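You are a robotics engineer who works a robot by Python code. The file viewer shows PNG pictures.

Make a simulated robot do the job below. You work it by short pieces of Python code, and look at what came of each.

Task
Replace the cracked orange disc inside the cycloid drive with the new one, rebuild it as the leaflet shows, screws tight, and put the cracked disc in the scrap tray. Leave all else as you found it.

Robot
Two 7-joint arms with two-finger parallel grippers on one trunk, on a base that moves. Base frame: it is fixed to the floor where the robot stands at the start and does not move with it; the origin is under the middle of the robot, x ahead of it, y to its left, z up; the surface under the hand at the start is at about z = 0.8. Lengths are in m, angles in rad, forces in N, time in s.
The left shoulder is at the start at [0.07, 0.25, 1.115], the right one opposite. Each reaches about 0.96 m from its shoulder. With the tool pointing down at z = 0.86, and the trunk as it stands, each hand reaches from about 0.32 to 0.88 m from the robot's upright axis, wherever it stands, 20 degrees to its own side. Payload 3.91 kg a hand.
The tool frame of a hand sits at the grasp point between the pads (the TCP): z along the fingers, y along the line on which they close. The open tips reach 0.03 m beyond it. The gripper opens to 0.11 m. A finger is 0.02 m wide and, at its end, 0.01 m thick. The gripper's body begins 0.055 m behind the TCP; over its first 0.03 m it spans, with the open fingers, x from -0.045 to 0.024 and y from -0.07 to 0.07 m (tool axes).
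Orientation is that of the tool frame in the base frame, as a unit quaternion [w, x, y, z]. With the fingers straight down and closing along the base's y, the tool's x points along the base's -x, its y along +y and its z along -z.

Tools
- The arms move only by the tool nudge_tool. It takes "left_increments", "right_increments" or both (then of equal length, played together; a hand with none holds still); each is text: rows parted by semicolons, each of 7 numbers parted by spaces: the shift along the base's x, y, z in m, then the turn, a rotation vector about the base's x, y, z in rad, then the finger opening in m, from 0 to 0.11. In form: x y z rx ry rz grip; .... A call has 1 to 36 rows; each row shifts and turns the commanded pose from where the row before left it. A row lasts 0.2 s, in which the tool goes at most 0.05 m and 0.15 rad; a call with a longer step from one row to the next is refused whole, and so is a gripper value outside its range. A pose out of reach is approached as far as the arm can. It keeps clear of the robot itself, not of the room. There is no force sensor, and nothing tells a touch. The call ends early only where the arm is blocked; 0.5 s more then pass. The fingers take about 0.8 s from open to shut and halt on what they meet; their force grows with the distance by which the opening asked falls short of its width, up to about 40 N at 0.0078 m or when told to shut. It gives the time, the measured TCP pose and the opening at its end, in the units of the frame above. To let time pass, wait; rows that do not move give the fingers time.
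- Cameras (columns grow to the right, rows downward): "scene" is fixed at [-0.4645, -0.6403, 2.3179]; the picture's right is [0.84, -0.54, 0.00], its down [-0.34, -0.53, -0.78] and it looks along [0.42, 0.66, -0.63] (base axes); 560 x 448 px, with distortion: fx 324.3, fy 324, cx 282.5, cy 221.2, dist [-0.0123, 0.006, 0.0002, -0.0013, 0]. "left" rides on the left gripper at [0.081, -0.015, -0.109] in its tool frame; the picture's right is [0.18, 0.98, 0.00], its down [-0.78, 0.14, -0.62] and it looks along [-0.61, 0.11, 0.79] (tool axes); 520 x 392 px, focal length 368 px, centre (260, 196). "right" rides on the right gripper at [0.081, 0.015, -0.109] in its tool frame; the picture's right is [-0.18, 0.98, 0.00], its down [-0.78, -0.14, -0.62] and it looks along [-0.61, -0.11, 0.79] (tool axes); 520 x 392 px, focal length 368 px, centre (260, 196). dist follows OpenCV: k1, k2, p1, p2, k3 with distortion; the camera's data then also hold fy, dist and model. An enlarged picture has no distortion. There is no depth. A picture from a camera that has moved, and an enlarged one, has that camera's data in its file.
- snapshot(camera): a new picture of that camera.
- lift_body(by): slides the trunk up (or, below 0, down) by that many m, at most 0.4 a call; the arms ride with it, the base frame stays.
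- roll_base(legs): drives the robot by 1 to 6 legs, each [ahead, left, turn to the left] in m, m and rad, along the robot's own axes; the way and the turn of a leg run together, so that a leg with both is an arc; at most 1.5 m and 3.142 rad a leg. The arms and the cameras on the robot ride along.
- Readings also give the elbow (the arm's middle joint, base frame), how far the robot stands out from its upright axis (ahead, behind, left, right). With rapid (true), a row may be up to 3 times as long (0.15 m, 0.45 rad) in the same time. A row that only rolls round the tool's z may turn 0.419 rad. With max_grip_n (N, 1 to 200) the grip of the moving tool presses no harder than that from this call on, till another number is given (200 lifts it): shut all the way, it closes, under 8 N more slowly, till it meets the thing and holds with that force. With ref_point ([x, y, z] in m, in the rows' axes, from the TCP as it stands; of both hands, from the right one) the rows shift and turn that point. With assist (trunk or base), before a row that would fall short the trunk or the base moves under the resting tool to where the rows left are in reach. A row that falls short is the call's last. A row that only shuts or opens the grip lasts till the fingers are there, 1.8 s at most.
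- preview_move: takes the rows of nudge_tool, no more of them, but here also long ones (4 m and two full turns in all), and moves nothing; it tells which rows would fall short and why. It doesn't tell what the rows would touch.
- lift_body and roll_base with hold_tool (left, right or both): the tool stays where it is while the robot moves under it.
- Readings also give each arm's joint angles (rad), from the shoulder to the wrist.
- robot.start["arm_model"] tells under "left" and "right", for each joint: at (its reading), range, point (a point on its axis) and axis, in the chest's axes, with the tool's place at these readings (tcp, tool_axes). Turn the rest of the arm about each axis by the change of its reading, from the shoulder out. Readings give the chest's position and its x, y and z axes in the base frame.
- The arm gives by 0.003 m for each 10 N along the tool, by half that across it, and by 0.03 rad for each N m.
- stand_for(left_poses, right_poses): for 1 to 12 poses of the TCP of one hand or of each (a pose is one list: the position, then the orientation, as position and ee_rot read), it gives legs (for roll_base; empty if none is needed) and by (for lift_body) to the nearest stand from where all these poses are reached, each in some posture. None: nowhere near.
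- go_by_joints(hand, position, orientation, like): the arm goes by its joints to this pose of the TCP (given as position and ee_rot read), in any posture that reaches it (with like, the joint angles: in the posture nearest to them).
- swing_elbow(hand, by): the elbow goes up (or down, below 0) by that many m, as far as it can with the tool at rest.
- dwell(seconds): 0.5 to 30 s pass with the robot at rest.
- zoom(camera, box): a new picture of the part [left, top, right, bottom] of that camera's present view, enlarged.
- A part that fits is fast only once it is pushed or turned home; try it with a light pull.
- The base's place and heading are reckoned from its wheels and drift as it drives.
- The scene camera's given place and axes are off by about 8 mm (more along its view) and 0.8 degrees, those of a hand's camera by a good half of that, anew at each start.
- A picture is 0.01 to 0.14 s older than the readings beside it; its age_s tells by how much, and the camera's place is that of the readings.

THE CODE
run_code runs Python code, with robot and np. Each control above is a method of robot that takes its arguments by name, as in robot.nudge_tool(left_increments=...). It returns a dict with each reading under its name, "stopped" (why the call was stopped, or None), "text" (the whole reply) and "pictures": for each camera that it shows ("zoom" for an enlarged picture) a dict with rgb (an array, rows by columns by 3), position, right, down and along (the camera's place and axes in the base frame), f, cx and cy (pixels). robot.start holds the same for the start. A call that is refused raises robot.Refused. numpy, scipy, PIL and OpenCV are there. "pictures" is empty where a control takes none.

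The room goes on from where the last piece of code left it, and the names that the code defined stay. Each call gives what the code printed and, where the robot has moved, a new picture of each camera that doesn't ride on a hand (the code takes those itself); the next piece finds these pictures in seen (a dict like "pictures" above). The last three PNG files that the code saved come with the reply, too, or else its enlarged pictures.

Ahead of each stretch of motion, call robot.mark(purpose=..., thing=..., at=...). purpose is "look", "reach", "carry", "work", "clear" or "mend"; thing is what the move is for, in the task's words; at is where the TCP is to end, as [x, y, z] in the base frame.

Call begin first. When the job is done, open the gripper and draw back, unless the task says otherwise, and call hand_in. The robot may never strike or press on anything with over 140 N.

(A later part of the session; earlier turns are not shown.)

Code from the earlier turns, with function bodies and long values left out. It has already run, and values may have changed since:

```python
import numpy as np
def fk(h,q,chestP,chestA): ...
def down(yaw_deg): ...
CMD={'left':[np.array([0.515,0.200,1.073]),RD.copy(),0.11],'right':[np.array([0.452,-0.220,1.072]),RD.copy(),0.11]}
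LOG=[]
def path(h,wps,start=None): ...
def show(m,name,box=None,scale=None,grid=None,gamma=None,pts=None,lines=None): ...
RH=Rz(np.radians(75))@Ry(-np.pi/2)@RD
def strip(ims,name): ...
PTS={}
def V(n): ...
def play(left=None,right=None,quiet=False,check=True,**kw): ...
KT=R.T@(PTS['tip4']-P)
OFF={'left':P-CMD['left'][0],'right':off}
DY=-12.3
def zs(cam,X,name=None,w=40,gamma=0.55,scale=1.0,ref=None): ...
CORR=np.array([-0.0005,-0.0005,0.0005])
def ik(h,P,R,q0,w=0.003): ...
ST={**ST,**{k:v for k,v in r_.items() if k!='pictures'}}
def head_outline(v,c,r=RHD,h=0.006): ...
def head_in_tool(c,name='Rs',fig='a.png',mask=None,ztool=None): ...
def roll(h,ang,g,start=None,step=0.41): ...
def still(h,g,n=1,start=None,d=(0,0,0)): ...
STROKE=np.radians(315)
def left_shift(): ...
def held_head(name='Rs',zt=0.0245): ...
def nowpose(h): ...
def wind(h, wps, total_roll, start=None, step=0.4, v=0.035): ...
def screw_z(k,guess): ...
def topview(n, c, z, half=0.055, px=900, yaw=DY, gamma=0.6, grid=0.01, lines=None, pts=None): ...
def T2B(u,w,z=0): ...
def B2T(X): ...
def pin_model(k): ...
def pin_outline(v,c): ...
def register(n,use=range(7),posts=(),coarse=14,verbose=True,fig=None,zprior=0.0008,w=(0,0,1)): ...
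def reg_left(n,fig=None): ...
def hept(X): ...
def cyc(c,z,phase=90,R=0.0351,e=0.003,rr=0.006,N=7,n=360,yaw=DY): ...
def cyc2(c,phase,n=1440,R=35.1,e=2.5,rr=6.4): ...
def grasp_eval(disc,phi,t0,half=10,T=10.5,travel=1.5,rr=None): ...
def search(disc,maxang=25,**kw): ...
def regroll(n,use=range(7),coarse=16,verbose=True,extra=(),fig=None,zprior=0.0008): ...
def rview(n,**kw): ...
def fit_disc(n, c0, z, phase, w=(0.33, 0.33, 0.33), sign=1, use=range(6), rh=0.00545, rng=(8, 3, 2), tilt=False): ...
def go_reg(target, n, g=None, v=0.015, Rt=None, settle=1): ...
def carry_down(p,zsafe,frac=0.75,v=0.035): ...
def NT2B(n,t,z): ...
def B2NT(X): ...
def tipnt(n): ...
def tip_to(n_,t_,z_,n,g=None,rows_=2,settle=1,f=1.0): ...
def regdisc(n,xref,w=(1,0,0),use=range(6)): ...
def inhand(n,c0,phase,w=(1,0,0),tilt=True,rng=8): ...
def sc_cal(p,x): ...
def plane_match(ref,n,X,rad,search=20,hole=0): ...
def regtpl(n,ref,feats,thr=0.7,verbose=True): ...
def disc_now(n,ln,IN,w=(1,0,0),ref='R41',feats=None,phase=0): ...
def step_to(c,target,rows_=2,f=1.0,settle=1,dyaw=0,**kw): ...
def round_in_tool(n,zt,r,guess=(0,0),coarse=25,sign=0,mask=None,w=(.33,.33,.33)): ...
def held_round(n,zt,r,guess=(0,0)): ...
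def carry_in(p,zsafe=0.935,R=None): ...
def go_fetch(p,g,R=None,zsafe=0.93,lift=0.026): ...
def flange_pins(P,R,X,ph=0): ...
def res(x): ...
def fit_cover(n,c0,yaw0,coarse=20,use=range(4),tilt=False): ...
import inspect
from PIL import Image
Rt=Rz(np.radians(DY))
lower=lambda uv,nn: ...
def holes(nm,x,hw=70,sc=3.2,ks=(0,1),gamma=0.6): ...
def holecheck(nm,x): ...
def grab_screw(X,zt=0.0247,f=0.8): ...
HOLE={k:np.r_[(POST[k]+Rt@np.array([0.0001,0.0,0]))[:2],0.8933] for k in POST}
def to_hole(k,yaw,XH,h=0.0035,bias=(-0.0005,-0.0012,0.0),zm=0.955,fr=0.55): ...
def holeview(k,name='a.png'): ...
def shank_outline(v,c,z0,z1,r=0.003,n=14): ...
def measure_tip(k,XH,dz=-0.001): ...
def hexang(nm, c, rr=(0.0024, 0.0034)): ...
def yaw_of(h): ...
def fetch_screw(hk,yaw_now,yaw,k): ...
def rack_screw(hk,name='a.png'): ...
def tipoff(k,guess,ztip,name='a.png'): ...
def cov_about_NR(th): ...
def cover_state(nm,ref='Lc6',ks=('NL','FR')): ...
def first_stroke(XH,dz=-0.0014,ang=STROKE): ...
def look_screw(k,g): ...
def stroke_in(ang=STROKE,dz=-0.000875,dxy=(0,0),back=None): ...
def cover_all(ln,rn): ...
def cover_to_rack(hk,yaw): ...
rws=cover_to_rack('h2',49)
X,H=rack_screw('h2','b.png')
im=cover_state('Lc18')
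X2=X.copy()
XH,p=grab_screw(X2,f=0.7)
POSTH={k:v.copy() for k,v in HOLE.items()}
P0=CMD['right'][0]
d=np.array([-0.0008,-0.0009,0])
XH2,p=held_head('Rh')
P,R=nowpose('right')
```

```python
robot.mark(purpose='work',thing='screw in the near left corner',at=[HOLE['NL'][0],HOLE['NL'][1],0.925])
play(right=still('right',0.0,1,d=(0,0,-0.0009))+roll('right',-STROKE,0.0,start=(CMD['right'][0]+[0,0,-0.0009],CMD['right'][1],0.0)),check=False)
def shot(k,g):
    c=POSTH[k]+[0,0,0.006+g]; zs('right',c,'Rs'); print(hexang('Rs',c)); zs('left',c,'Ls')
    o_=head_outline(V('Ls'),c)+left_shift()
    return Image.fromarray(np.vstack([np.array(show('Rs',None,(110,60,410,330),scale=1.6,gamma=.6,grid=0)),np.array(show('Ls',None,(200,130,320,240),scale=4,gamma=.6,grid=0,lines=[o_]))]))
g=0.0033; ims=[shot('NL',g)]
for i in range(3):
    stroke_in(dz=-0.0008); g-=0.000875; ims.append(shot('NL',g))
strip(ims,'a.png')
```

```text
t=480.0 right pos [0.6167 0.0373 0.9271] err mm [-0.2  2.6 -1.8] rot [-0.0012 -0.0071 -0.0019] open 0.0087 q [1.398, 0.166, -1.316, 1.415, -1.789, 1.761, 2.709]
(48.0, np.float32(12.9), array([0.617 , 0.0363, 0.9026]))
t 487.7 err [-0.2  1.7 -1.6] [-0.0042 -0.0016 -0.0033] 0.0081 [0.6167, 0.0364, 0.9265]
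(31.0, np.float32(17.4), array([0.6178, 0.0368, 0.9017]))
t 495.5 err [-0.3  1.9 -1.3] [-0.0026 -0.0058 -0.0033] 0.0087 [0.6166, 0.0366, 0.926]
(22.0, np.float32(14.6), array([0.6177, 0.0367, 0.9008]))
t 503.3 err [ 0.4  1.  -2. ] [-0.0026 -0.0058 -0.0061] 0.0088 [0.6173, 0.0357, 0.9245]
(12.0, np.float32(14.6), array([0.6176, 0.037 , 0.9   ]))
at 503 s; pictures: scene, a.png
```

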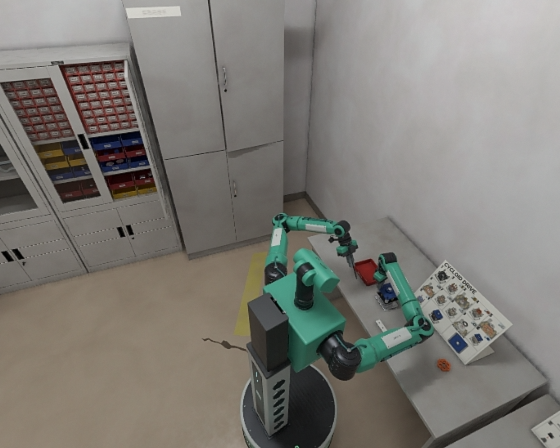

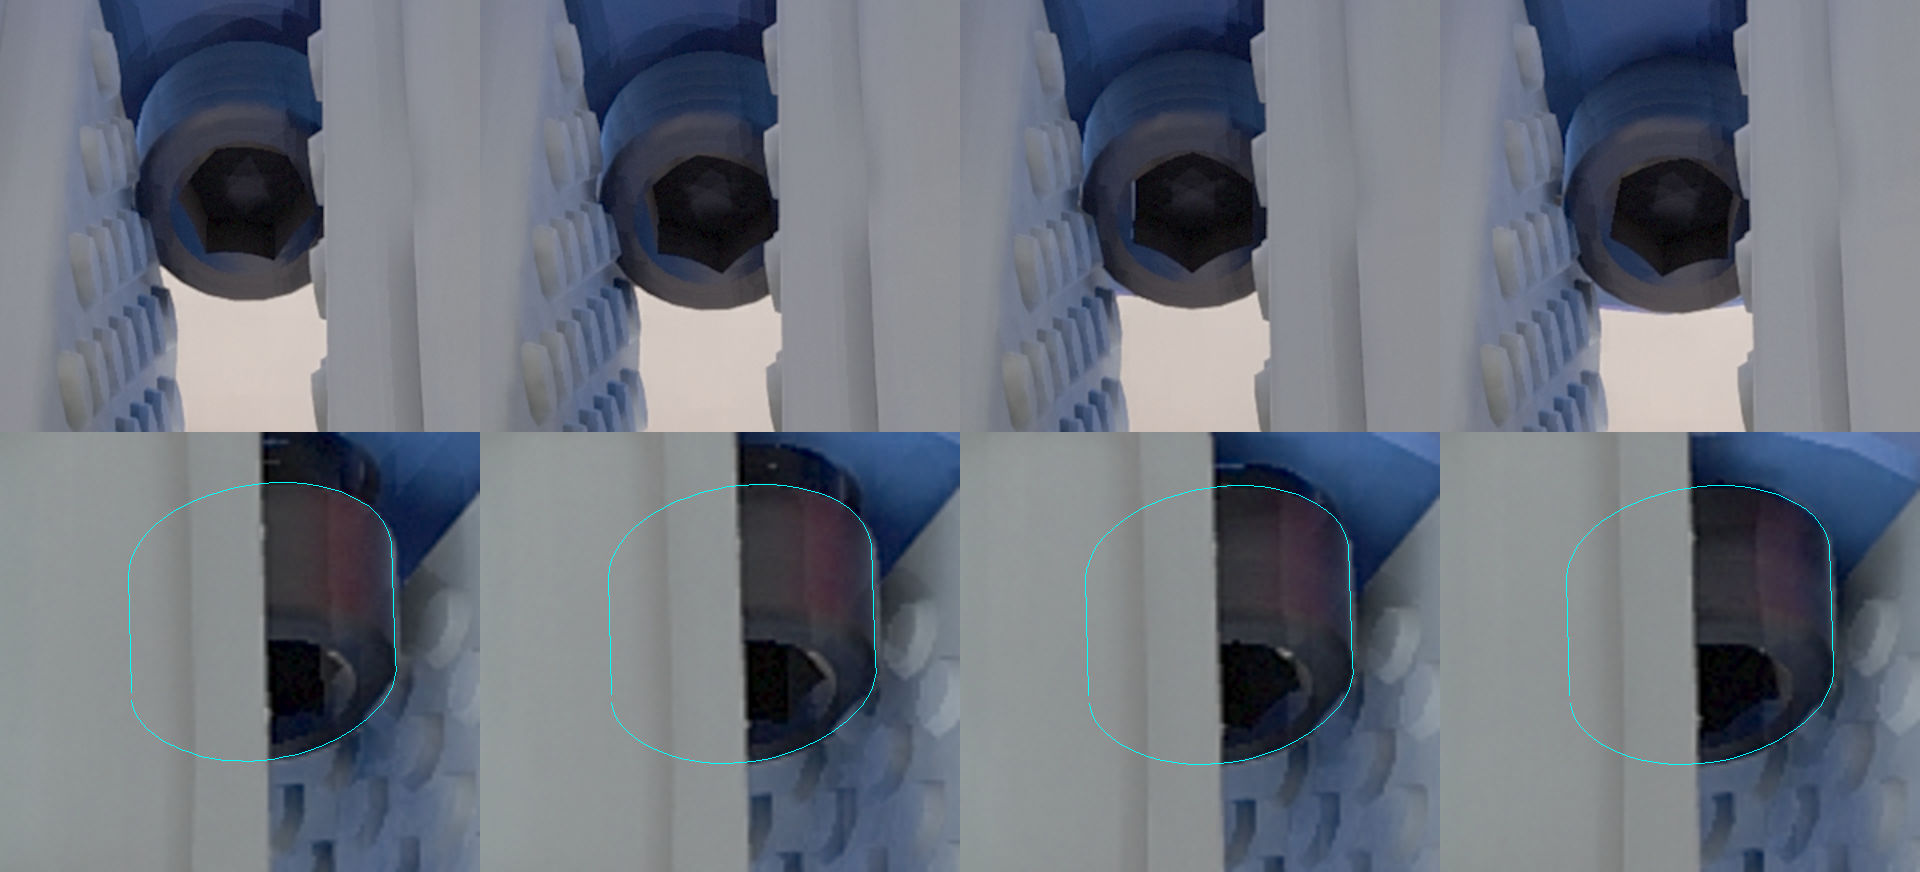

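```python
stroke_in(np.radians(270),dz=0.0003)
im=shot('NL',0.0001); g,p=screw_z('sNL',0.0002)
im2=cover_state('Lc19',ks=('FR',))
strip([im,im2],'a.png')
```

```text
t 510.2 err [ 0.1  2.2 -2.8] [ 0.0002 -0.0057  0.0009] 0.0088 [0.617, 0.0369, 0.924]
(48.0, np.float32(11.8), array([0.6181, 0.0371, 0.8994]))
sNL rise mm 0.31 lateral [-0.02 -0.01] q 0.14
Lc19 FR [13.19 -7.47] across 4.05 along 14.61 q 0.94
Lc19 shaft [  0.9827   0.0207 907.7   ] 0.5399090181262806
at 510 s; pictures: scene, a.png
```

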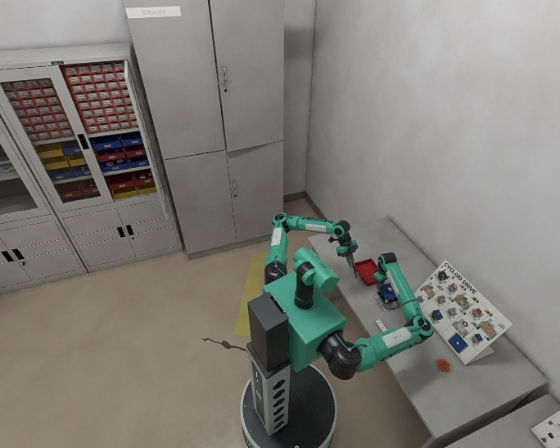

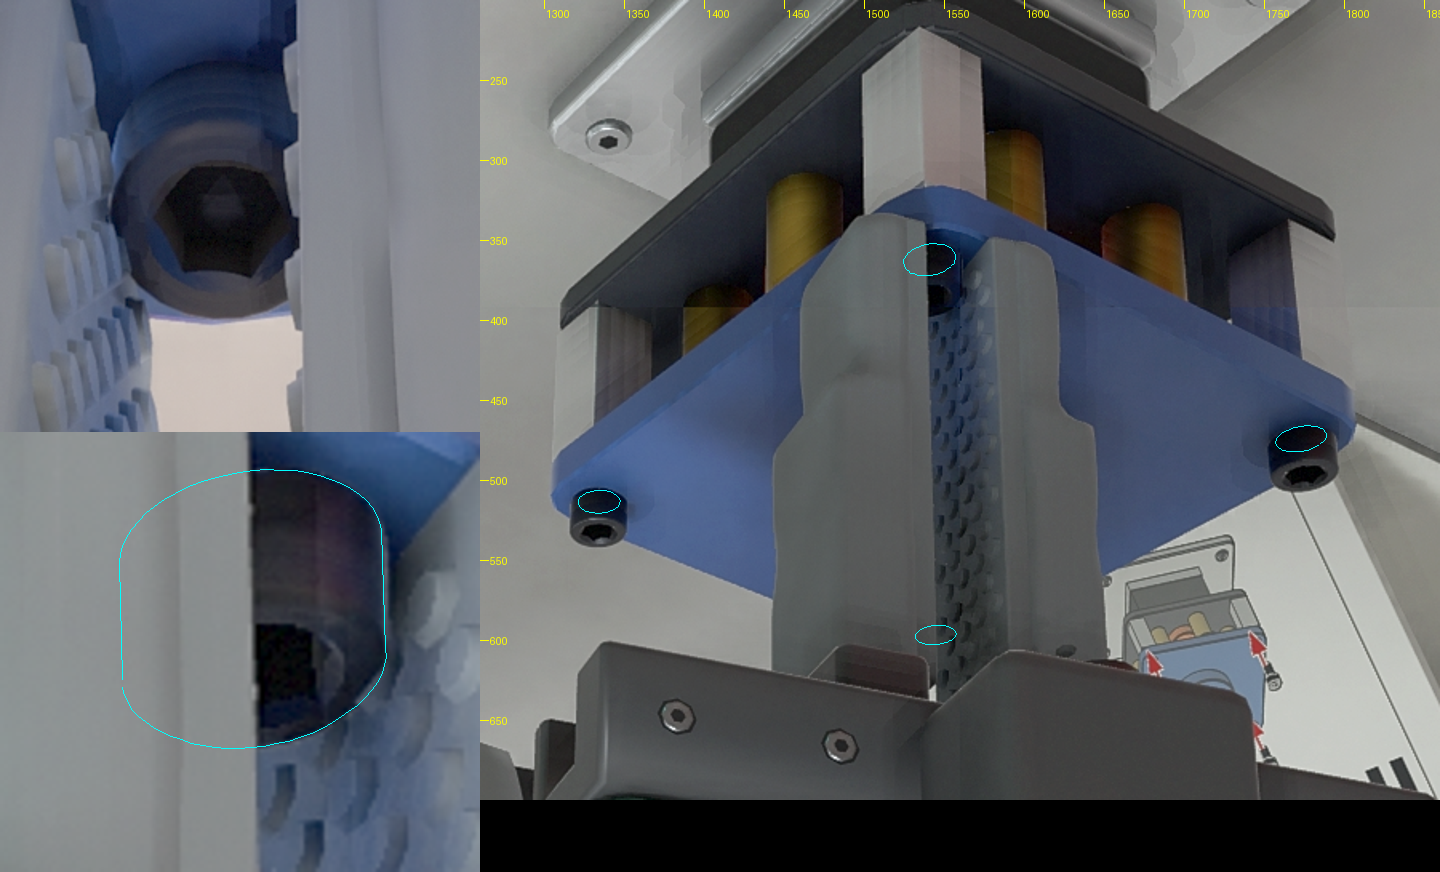

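```python
def fetch_screw(hk,yaw_now,yaw,clear=0.13):
    robot.mark(purpose='clear',thing='screw',at=list(CMD['right'][0]+[0,0,0.02]))
    a=still('right',0.02,1); a+=path('right',[dict(d=(0,0,0.024),n=1)],start=a[-1])
    play(right=a,quiet=True,check=False)
    p=np.r_[PTS[hk][:2],0.858]-OFF['right']+[-0.0003,-0.0008,0]; P0=CMD['right'][0]
    robot.mark(purpose='reach',thing='screw in the rack',at=[PTS[hk][0],PTS[hk][1],0.8475])
    D=np.linalg.norm((p-P0)[:2]); fr=clear/D
    a=wind('right',[np.r_[P0[:2]+0.3*fr*(p-P0)[:2],0.958],np.r_[P0[:2]+fr*(p-P0)[:2],0.95],p+[0,0,0.03]],np.radians(yaw-yaw_now))
    a+=path('right',[dict(p=p,n=2,ease=False),dict(n=1)],start=a[-1])
    play(right=a,rapid=True)
    zs('right',np.r_[PTS[hk][:2],0.8226],'Rs'); return rack_screw(hk,'b.png')
print(yaw_of('right'))
X,H=fetch_screw('h1',-266,38,clear=0.14)
HOLE=dict((k,v.copy()) for k,v in POSTH.items())
im=cover_state('Lc20',ks=('FR',)); im.save('a.png')
for k in ['sNR','sNL','sFL']: screw_z(k,0.0004)
```

```text
94.00000000000003
t=515.4 right pos [ 0.4837 -0.1862  0.8552] err mm [-1.4  2.1 -2.5] rot [-0.002   0.0057  0.0049] open 0.0195 q [1.368, 0.831, -1.517, 2.091, -1.737, 1.557, -2.552]
head [-0.3989 -0.3906 32.7976] q 0.41 hole [-0.4407 -0.7708 45.2976] q 0.14 lean deg [0.1914 1.7424]
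Lc20 FR [-0.85 -0.3 ] across -0.81 along -0.39 q 0.48
Lc20 shaft [  0.1913  -0.565  907.7   ] 0.15911273233977768
sNR rise mm 0.22 lateral [-0.04 -0.02] q 0.09
sNL rise mm 0.20 lateral [0.02 0.01] q 0.10
sFL rise mm 0.89 lateral [-0.01 -0.01] q 0.17
at 515 s; pictures: scene, b.png, a.png
```

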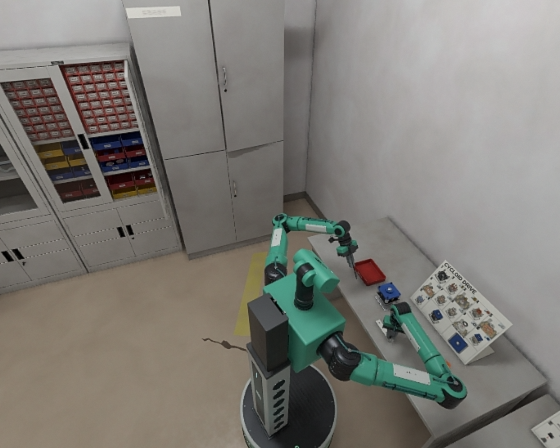

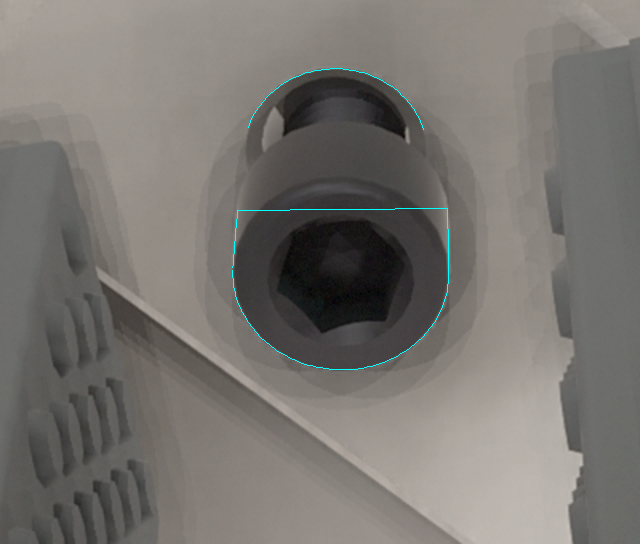

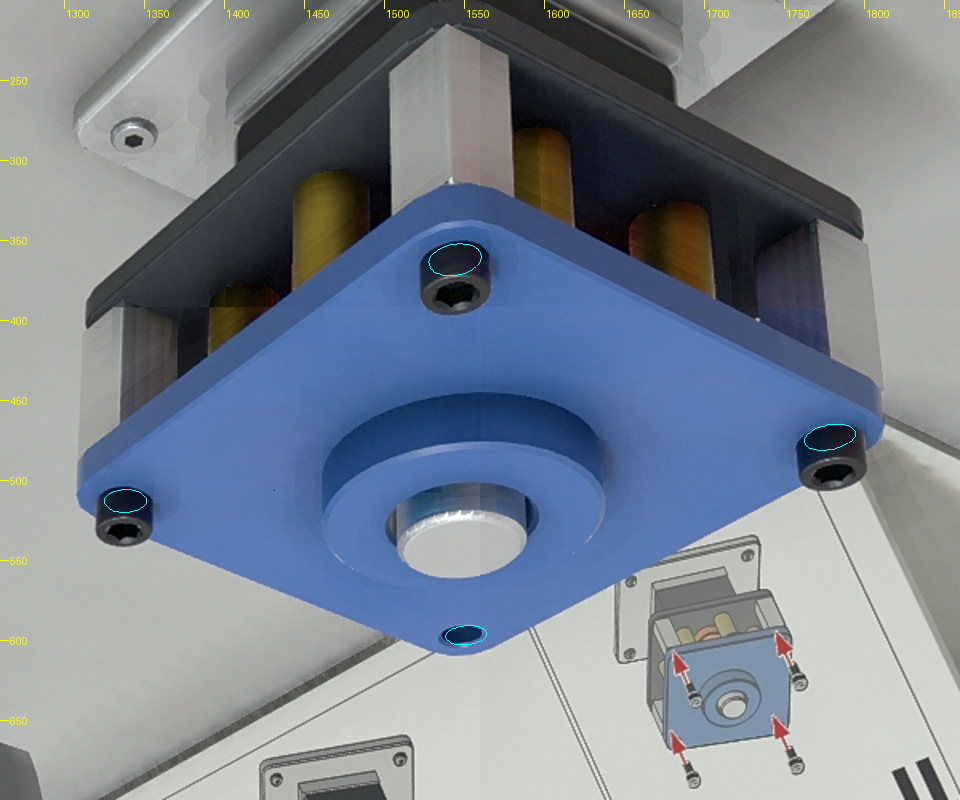

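```python
X2=X.copy(); X2[2]=0.0334
XH,p=grab_screw(X2,f=0.7)
assert 0.007<ST['right_opening']<0.0095
HOLE['FR']=POSTH['FR']+Rt@np.array([-0.0008,-0.0003,0])
to_hole('FR',38,XH,h=0.0052,bias=(0.0006,-0.0012,0.0),zm=0.957,fr=0.6)
o=measure_tip('FR',XH)
```

```text
t=517.3 right pos [ 0.4851 -0.1872  0.8472] err mm [-0.3  1.1 -1.8] rot [0.0038 0.0013 0.003 ] open 0.0089 q [1.353, 0.834, -1.524, 2.087, -1.754, 1.539, -2.557]
held head mm [-0.4615  0.096  24.7   ] dr -0.20 q 0.33
t=520.8 right pos [ 0.6767 -0.0555  0.9397] err mm [ 0.2  2.2 -1.2] rot [-0.0025  0.0012  0.0049] open 0.0089 q [1.539, 0.318, -1.466, 1.326, -1.627, 1.655, -2.805]
by readings [0.3367 0.7123 3.5774]
Rs hole shift [3.6 6.8] q 0.57 dir [-0.45  0.89] off -0.01
Ls hole shift [0.8 0.8] q 0.23 dir [0.84 0.54] off 1.09
axis - hole mm [0.99 0.48]
at 521 s; pictures: scene, a.png
```

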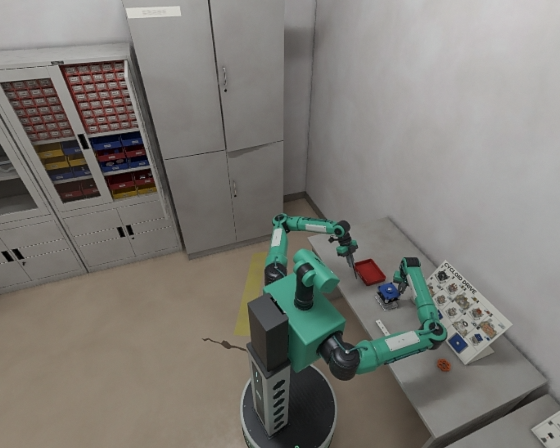

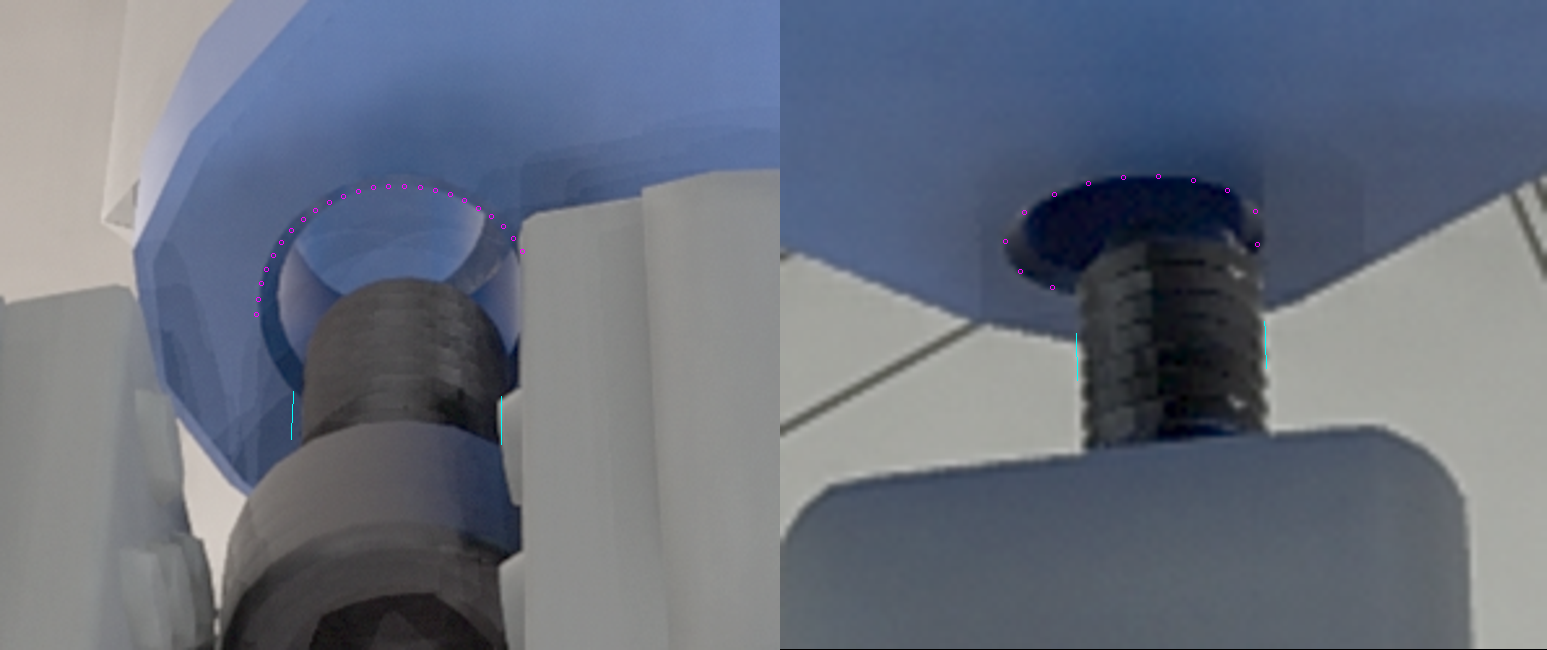

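```python
P0=CMD['right'][0]; d=np.array([-0.0004,-0.0005,-0.001])
play(right=path('right',[dict(d=d,n=1),dict(p=np.r_[(P0+d)[:2],0.9290],n=3,ease=False),dict(n=1)]))
holeview('FR'); XH2,p=held_head('Rh')
P,R=nowpose('right'); print((B2T(P+R@XH2)-B2T(POSTH['FR']))*1000)
```

```text
t=521.9 right pos [ 0.6746 -0.0556  0.9294] err mm [-1.5  2.6  0.4] rot [-0.0012 -0.0025  0.003 ] open 0.0083 q [1.527, 0.323, -1.473, 1.332, -1.637, 1.641, -2.803]
held head mm [-0.6179  0.2298 24.5   ] dr -0.20 q 0.34
[-1.1226 -0.3941 11.9715]
at 522 s; pictures: scene, a.png
```

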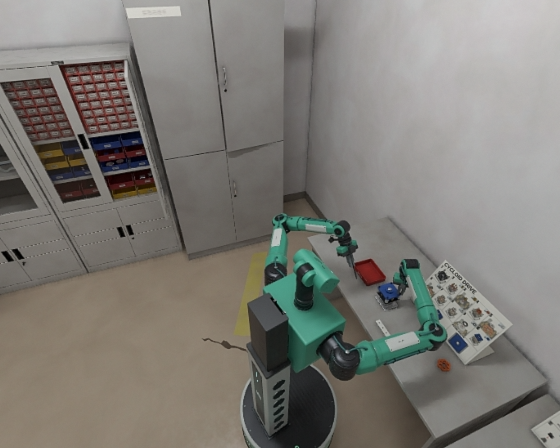

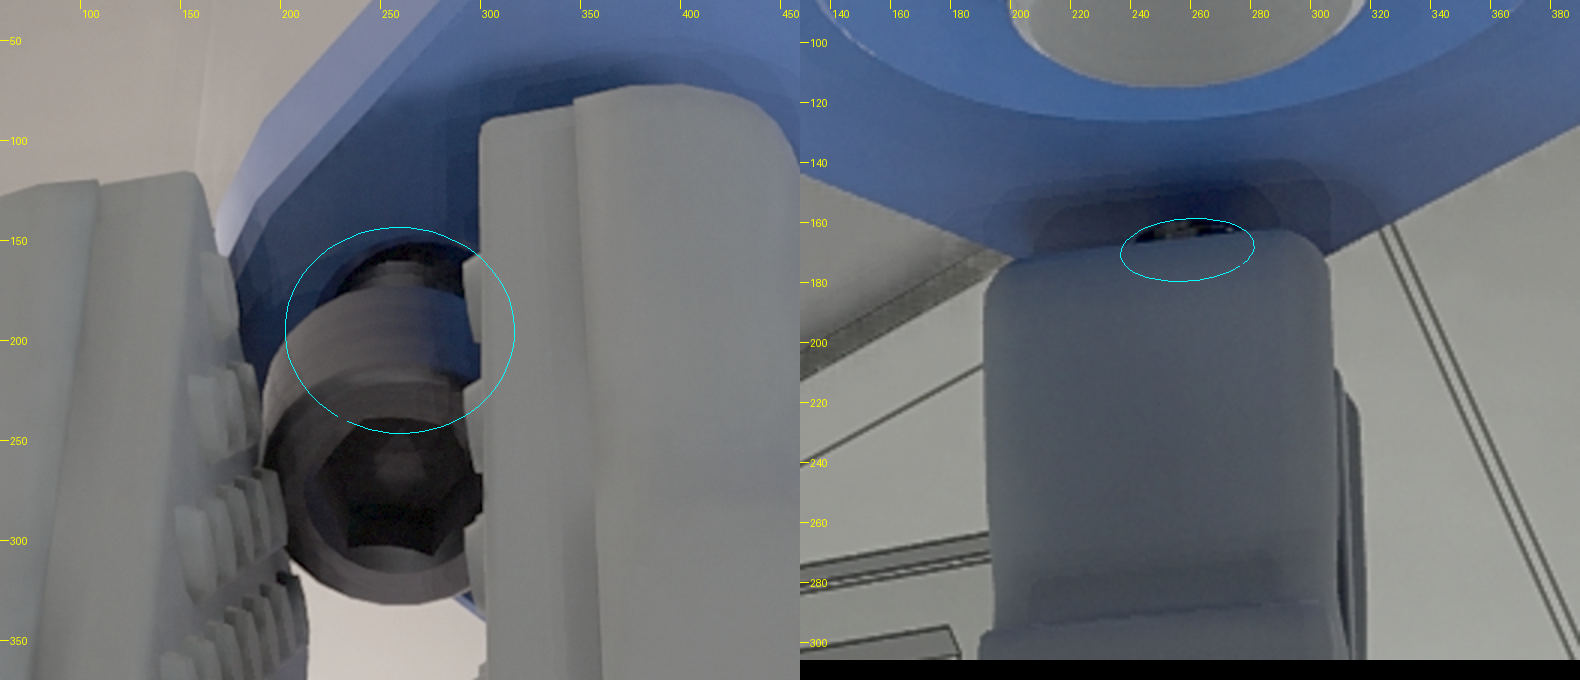

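```python
robot.mark(purpose='work',thing='screw in the far right corner',at=[POSTH['FR'][0],POSTH['FR'][1],0.925])
dS=first_stroke(XH2,dz=-0.0004)
g=0.0033; ims=[shot('FR',g)]
for i in range(3):
    stroke_in(dz=-0.0008,dxy=(dS[:2]*0.8 if i==0 else (0,0))); g-=0.000875; ims.append(shot('FR',g))
strip(ims,'a.png')
```

```text
t=525.3 right pos [ 0.676  -0.0566  0.9288] err mm [-0.5  1.9  0.2] rot [-0.0003 -0.0056  0.0062] open 0.0075 q [1.431, 0.309, -1.318, 1.333, -1.761, 1.737, 2.677]
(9.0, np.float32(14.6), array([ 0.6773, -0.0556,  0.9026]))
t 532.9 err [-1.1  0.5 -2.3] [-0.0045 -0.004  -0.008 ] 0.008 [0.6754, -0.0575, 0.9255]
(14.0, np.float32(12.4), array([ 0.6761, -0.0573,  0.9017]))
t 540.5 err [-0.4  1.1 -2.2] [ 0.0012 -0.0043  0.0005] 0.0087 [0.6761, -0.0569, 0.9248]
(5.0, np.float32(8.3), array([ 0.6765, -0.0565,  0.9008]))
t 547.9 err [-0.2  1.2 -2.2] [-0.0002 -0.0028  0.0005] 0.0088 [0.6763, -0.0568, 0.924]
(14.0, np.float32(7.7), array([ 0.6765, -0.0562,  0.9   ]))
at 548 s; pictures: scene, a.png
```

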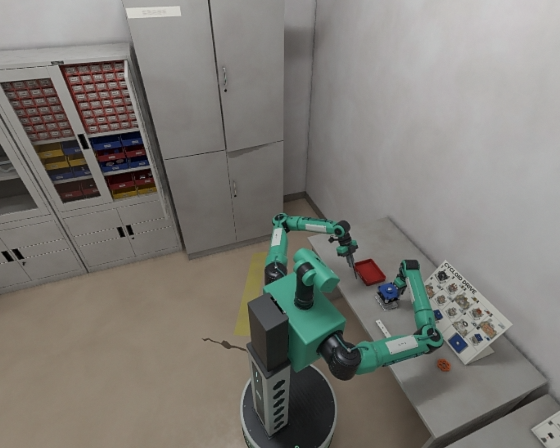

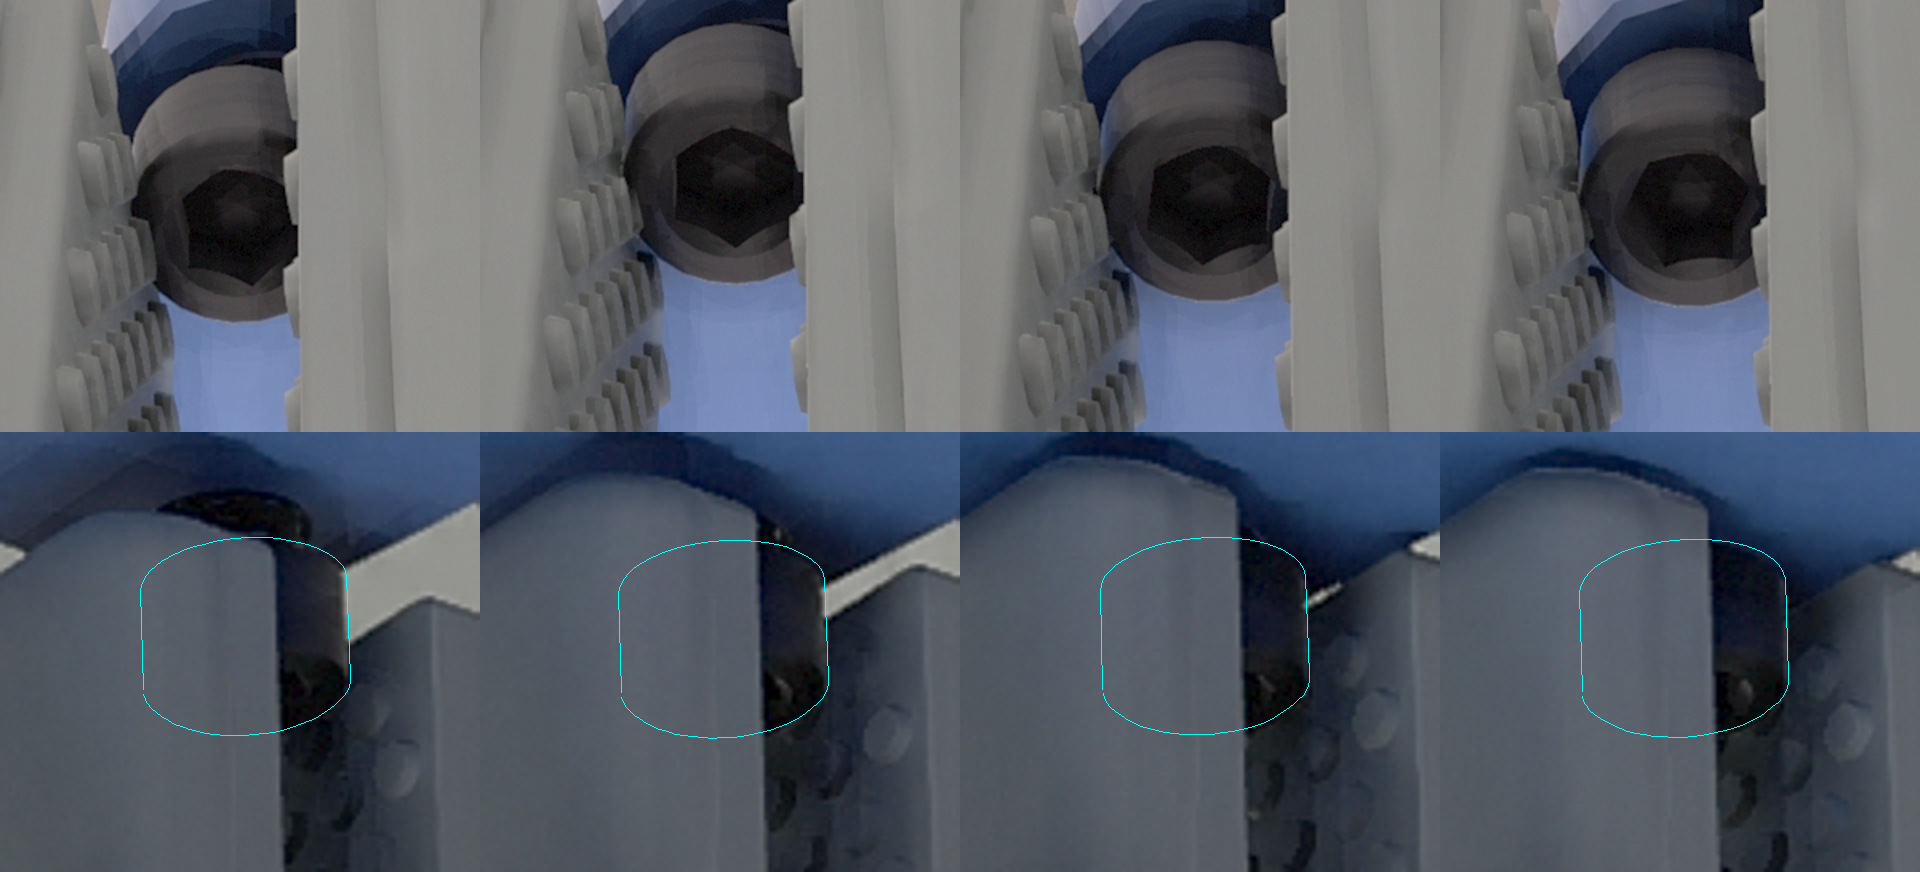

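```python
stroke_in(np.radians(280),dz=0.0010)
im=shot('FR',0.0002)
robot.mark(purpose='clear',thing='screw',at=list(CMD['right'][0]+[0,0,0.014]))
a=still('right',0.02,1); a+=path('right',[dict(d=(0,0,0.016),n=1)],start=a[-1])
play(right=a,quiet=True,check=False)
pF=np.array([0.6929,0.0190,0.9275])
robot.mark(purpose='reach',thing='screw in the far left corner',at=list(pF))
y0=yaw_of('right')-360; print(y0)
a=wind('right',[pF+[0,0,0.016]],np.radians(20-y0))
a+=path('right',[dict(p=pF,n=2,ease=False),dict(n=1)],start=a[-1])
play(right=a,rapid=True)
c=POSTH['FL']+[0,0,0.0067]; X=head_in_tool(c,fig='b.png',mask=lambda p,n:n[:,1]>-0.1)
g,p=screw_z('sFR',0.0003)
strip([im,show('Ls',None,(200,130,320,240),scale=6,gamma=.6,grid=0,lines=[p])],'a.png')
```

```text
t 554.1 err [-0.3  3.1 -1.7] [-0.0041  0.0017 -0.0023] 0.0087 [0.6762, -0.0549, 0.9255]
(40.0, np.float32(8.3), array([ 0.6771, -0.055 ,  0.8995]))
-277.0
t=558.9 right pos [0.6923 0.0219 0.9256] err mm [-0.6  2.9 -1.9] rot [-0.003   0.0056  0.0049] open 0.0196 q [1.536, 0.122, -1.497, 1.117, -1.632, 1.618, -2.503]
head in tool mm [-0.7281 -0.2206 25.2356] dr -0.20 q 0.52
sFR rise mm 0.57 lateral [-0.04 -0.03] q 0.12
at 559 s; pictures: scene, b.png, a.png
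```

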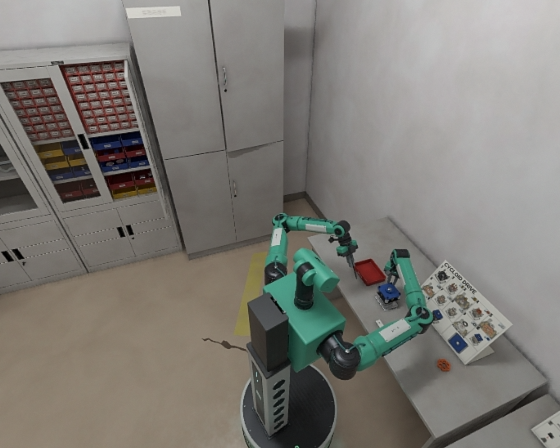

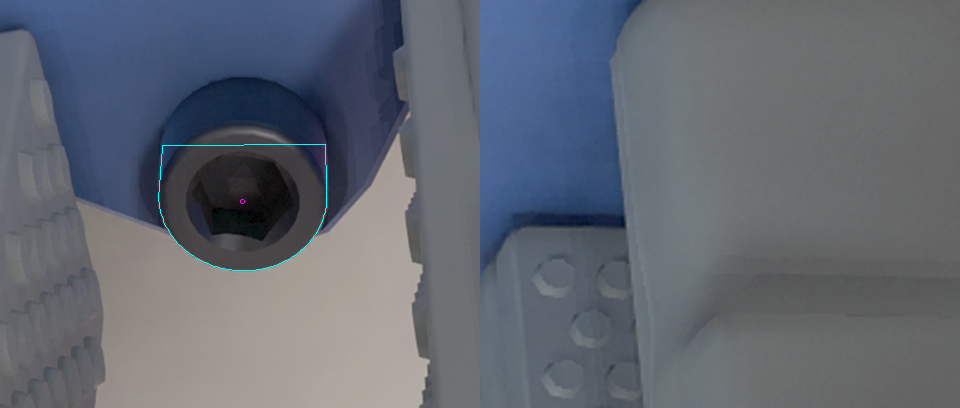

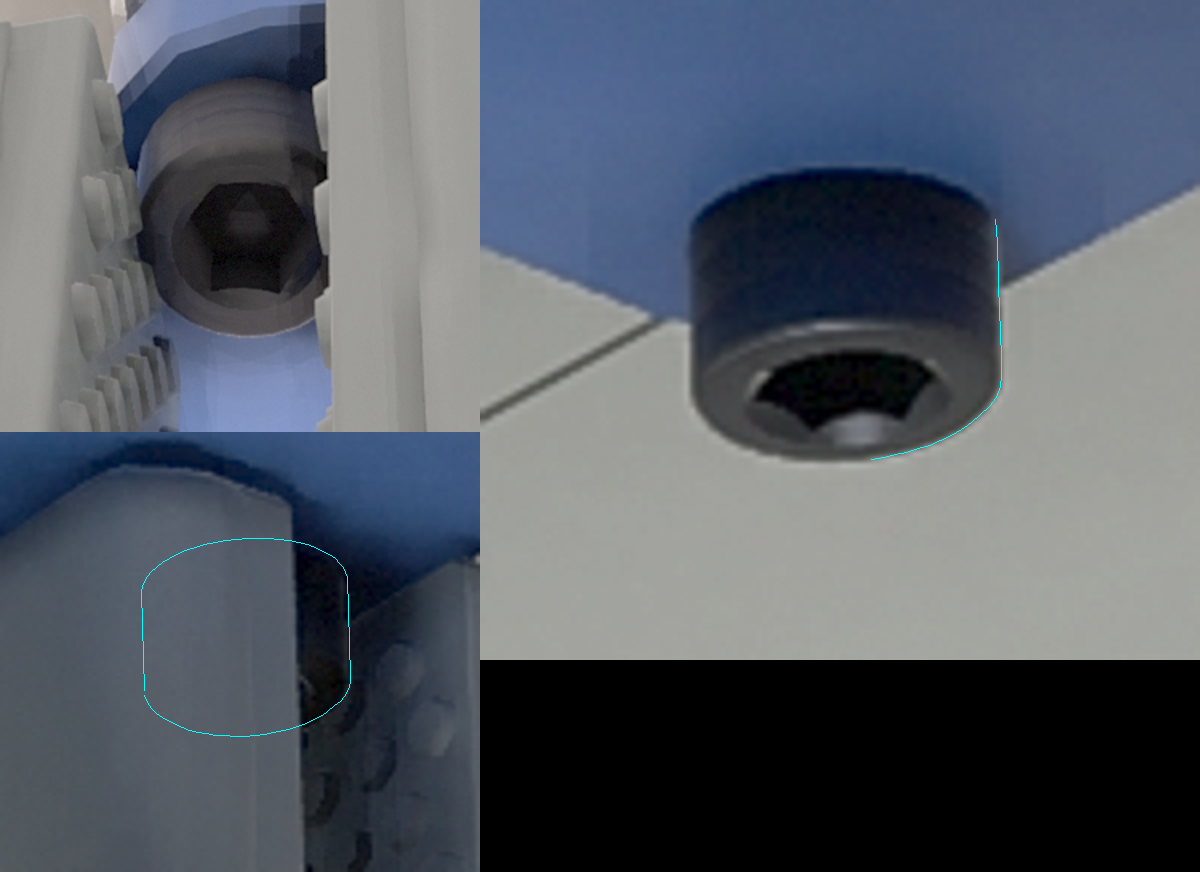

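```python
robot.mark(purpose='work',thing='screw in the far left corner',at=[POSTH['FL'][0],POSTH['FL'][1],0.925])
d=CMD['right'][1]@np.array([X[0]*0.8,X[1]*0.5,0])
a=still('right',0.0,1,d=d); a+=roll('right',np.radians(-297),0.0,start=a[-1])
play(right=a,check=False)
im=shot('FL',0.0001); im.save('a.png')
```

```text
t=562.6 right pos [0.6935 0.0218 0.9249] err mm [ 0.   2.7 -2.6] rot [ 0.0028 -0.0002 -0.0038] open 0.0089 q [1.445, 0.11, -1.325, 1.122, -1.789, 1.714, 2.679]
(3.0, np.float32(11.9), array([0.6936, 0.0197, 0.8994]))
at 563 s; pictures: scene, a.png
```

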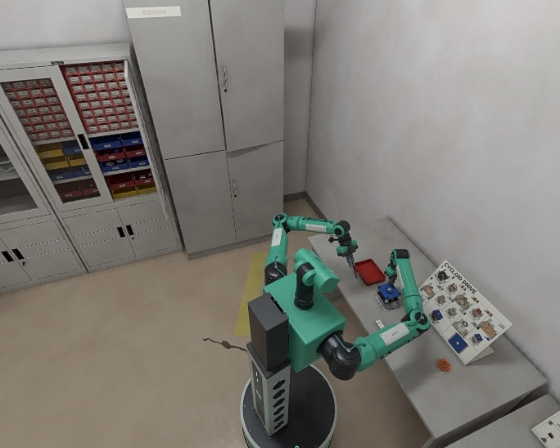

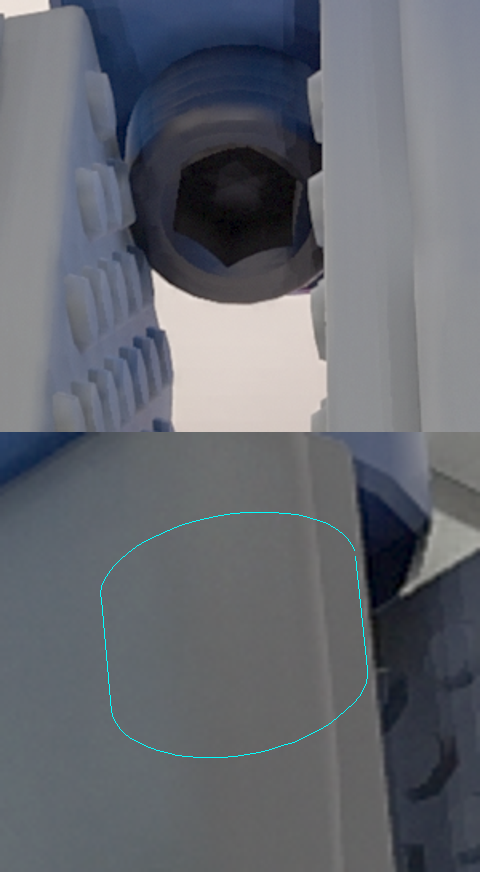

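```python
for i,L in enumerate(LOG[:60]):
    st=L[0]
    print(i,st['t'],L[2],'R',np.round(st['right_position'],3),st['right_joint angles'],st['right_opening'],'| L',np.round(L[1]['left'][0],4),st['left_joint angles'][6],st['left_opening'])
print(CORR,KT,RH)
print(robot.start['arm_model']['right'] if 0 else [ (j['range']) for j in robot.start['arm_model']['right']['joints']] if 'joints' in robot.start['arm_model']['right'] else robot.start['arm_model']['right'])
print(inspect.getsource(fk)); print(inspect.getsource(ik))
Image.fromarray(np.zeros((8,8,3),np.uint8)).save('blank.png')
```

```text
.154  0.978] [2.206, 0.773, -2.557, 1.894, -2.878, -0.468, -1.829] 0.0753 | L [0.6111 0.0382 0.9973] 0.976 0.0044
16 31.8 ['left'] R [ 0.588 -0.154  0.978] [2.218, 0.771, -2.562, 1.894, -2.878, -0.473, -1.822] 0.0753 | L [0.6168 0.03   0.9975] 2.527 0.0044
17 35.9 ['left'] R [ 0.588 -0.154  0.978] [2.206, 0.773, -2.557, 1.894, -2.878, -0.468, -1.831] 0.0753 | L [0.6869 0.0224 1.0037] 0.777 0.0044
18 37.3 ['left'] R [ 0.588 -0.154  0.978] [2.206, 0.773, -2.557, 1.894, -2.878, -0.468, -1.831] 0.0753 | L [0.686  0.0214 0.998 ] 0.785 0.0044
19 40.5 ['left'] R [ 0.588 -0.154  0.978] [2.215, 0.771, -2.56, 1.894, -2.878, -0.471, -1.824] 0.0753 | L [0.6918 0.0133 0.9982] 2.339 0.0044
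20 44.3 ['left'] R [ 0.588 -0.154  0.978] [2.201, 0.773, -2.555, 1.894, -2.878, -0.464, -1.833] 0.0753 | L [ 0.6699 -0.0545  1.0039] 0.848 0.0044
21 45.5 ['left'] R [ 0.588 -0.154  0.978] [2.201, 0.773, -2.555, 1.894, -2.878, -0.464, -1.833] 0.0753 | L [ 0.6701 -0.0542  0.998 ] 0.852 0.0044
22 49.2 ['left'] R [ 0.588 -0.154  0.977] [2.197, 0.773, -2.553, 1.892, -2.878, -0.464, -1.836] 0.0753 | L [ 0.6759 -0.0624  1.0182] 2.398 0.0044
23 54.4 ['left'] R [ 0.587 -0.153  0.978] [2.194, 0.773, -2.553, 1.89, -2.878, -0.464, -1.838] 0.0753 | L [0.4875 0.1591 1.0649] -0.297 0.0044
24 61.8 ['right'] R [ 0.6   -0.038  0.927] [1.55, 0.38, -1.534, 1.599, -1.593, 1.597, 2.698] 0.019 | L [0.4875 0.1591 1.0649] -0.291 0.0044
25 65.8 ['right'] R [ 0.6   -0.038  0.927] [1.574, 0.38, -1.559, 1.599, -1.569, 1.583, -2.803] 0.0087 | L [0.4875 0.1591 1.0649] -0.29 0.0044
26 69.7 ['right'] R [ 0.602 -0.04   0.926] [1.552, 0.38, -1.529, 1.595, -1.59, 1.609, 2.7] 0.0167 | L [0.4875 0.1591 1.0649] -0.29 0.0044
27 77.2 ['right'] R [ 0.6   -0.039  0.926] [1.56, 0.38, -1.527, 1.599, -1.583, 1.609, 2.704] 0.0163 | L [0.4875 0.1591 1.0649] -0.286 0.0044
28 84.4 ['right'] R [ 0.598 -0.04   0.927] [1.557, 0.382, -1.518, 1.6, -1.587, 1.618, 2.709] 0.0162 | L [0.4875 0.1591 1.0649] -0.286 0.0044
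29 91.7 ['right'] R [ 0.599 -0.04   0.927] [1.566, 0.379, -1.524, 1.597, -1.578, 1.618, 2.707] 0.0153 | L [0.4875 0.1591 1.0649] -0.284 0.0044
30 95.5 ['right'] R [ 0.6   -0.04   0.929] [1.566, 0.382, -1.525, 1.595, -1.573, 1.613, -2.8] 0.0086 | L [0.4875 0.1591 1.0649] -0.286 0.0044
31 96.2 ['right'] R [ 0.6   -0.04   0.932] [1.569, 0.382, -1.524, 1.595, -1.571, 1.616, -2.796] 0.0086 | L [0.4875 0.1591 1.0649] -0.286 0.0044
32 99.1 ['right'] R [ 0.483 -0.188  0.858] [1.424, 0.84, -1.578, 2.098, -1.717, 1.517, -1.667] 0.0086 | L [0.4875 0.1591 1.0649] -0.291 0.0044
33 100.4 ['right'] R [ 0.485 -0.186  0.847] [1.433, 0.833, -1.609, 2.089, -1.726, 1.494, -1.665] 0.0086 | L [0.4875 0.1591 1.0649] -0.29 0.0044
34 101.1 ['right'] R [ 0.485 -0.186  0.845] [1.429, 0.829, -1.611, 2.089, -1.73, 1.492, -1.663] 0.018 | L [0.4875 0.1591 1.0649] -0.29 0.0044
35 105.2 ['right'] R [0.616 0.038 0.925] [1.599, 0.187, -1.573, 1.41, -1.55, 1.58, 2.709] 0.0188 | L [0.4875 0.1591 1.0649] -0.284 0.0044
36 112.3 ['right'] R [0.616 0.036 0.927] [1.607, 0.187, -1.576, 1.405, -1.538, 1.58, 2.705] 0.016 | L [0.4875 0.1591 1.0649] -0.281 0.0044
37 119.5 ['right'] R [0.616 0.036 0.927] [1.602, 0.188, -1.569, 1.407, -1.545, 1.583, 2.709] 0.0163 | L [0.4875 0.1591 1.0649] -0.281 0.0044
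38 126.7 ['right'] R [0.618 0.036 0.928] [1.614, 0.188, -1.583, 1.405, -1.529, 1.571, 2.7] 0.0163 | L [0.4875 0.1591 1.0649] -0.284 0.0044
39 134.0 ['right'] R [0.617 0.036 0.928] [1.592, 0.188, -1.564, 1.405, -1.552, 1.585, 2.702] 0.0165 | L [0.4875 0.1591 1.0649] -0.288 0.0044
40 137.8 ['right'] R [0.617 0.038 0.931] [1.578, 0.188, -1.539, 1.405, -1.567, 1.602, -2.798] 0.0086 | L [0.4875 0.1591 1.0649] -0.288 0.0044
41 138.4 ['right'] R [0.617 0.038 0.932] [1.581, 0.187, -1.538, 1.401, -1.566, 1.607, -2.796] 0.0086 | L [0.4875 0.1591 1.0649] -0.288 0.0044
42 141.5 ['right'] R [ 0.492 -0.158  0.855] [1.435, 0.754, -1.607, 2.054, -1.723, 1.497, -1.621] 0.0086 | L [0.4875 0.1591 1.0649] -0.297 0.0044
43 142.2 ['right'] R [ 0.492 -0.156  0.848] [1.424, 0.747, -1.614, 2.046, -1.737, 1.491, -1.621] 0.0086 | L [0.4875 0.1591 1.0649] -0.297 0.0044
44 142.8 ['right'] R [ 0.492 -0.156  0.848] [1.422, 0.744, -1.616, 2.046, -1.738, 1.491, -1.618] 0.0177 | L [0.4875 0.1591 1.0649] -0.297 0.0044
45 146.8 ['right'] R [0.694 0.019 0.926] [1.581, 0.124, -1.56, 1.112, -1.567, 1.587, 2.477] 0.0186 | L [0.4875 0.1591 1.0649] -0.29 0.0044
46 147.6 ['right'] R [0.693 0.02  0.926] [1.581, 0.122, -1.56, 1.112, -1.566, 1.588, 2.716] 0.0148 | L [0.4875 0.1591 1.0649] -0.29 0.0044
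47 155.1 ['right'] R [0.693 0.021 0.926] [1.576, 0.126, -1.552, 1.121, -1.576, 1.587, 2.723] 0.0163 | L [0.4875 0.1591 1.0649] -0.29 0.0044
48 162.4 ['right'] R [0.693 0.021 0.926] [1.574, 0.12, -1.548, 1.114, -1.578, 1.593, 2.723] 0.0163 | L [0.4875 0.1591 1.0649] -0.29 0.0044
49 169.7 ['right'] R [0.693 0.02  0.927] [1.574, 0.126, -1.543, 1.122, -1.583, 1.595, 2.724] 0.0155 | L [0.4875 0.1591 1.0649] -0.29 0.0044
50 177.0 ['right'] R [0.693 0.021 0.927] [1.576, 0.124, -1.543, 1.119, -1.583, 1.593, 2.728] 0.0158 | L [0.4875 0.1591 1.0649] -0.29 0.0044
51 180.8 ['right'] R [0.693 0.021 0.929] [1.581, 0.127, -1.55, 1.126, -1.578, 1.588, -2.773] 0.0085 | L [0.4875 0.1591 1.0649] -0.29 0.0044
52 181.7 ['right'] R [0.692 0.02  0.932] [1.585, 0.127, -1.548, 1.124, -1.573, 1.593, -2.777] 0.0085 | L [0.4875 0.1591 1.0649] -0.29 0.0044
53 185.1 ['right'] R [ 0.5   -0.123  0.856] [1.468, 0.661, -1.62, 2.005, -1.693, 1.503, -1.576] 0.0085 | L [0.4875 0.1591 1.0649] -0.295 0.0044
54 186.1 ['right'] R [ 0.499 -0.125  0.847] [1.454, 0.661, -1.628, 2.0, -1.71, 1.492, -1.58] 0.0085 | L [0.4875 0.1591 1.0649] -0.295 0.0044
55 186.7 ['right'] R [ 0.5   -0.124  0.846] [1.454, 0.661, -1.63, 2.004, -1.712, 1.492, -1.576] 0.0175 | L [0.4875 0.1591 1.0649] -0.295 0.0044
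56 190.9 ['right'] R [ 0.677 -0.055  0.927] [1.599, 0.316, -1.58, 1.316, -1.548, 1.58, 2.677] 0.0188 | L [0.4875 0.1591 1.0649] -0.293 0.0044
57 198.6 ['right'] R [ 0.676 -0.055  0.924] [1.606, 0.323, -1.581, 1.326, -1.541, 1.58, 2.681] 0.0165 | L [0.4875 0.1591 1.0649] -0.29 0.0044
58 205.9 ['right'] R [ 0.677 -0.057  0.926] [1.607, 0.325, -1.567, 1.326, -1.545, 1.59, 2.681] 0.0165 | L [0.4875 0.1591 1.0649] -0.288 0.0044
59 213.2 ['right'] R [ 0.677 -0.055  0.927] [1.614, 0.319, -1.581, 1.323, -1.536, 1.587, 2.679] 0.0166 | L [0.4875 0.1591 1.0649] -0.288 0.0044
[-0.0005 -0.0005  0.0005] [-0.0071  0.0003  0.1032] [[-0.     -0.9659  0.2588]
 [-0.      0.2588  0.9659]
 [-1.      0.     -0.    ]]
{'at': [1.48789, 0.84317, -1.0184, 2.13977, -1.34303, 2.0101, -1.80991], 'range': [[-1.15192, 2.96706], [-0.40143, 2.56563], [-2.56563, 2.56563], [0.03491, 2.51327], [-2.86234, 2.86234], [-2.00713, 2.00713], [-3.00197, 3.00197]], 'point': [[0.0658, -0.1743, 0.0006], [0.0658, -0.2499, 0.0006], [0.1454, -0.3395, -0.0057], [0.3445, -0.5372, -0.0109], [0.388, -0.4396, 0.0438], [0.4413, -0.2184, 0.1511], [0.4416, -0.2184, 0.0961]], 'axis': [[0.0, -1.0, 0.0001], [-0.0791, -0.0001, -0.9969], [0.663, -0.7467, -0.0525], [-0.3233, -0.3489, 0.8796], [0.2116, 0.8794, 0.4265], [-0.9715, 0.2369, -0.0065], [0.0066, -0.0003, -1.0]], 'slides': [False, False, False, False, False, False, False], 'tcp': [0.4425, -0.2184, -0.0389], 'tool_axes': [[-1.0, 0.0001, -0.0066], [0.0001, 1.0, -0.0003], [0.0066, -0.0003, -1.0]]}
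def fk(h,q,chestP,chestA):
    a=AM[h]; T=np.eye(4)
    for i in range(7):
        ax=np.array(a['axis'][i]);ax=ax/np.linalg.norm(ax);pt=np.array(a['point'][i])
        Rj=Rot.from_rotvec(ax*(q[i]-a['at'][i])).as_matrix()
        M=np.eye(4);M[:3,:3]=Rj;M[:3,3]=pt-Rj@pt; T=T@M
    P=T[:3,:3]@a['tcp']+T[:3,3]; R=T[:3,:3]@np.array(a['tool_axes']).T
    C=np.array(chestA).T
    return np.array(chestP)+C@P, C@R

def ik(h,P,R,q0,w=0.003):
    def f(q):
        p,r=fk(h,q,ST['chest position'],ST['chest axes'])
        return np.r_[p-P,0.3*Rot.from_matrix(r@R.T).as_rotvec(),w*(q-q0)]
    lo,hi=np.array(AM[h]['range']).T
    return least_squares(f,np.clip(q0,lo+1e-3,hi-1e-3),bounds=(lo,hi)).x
at 563 s; pictures: blank.png
```

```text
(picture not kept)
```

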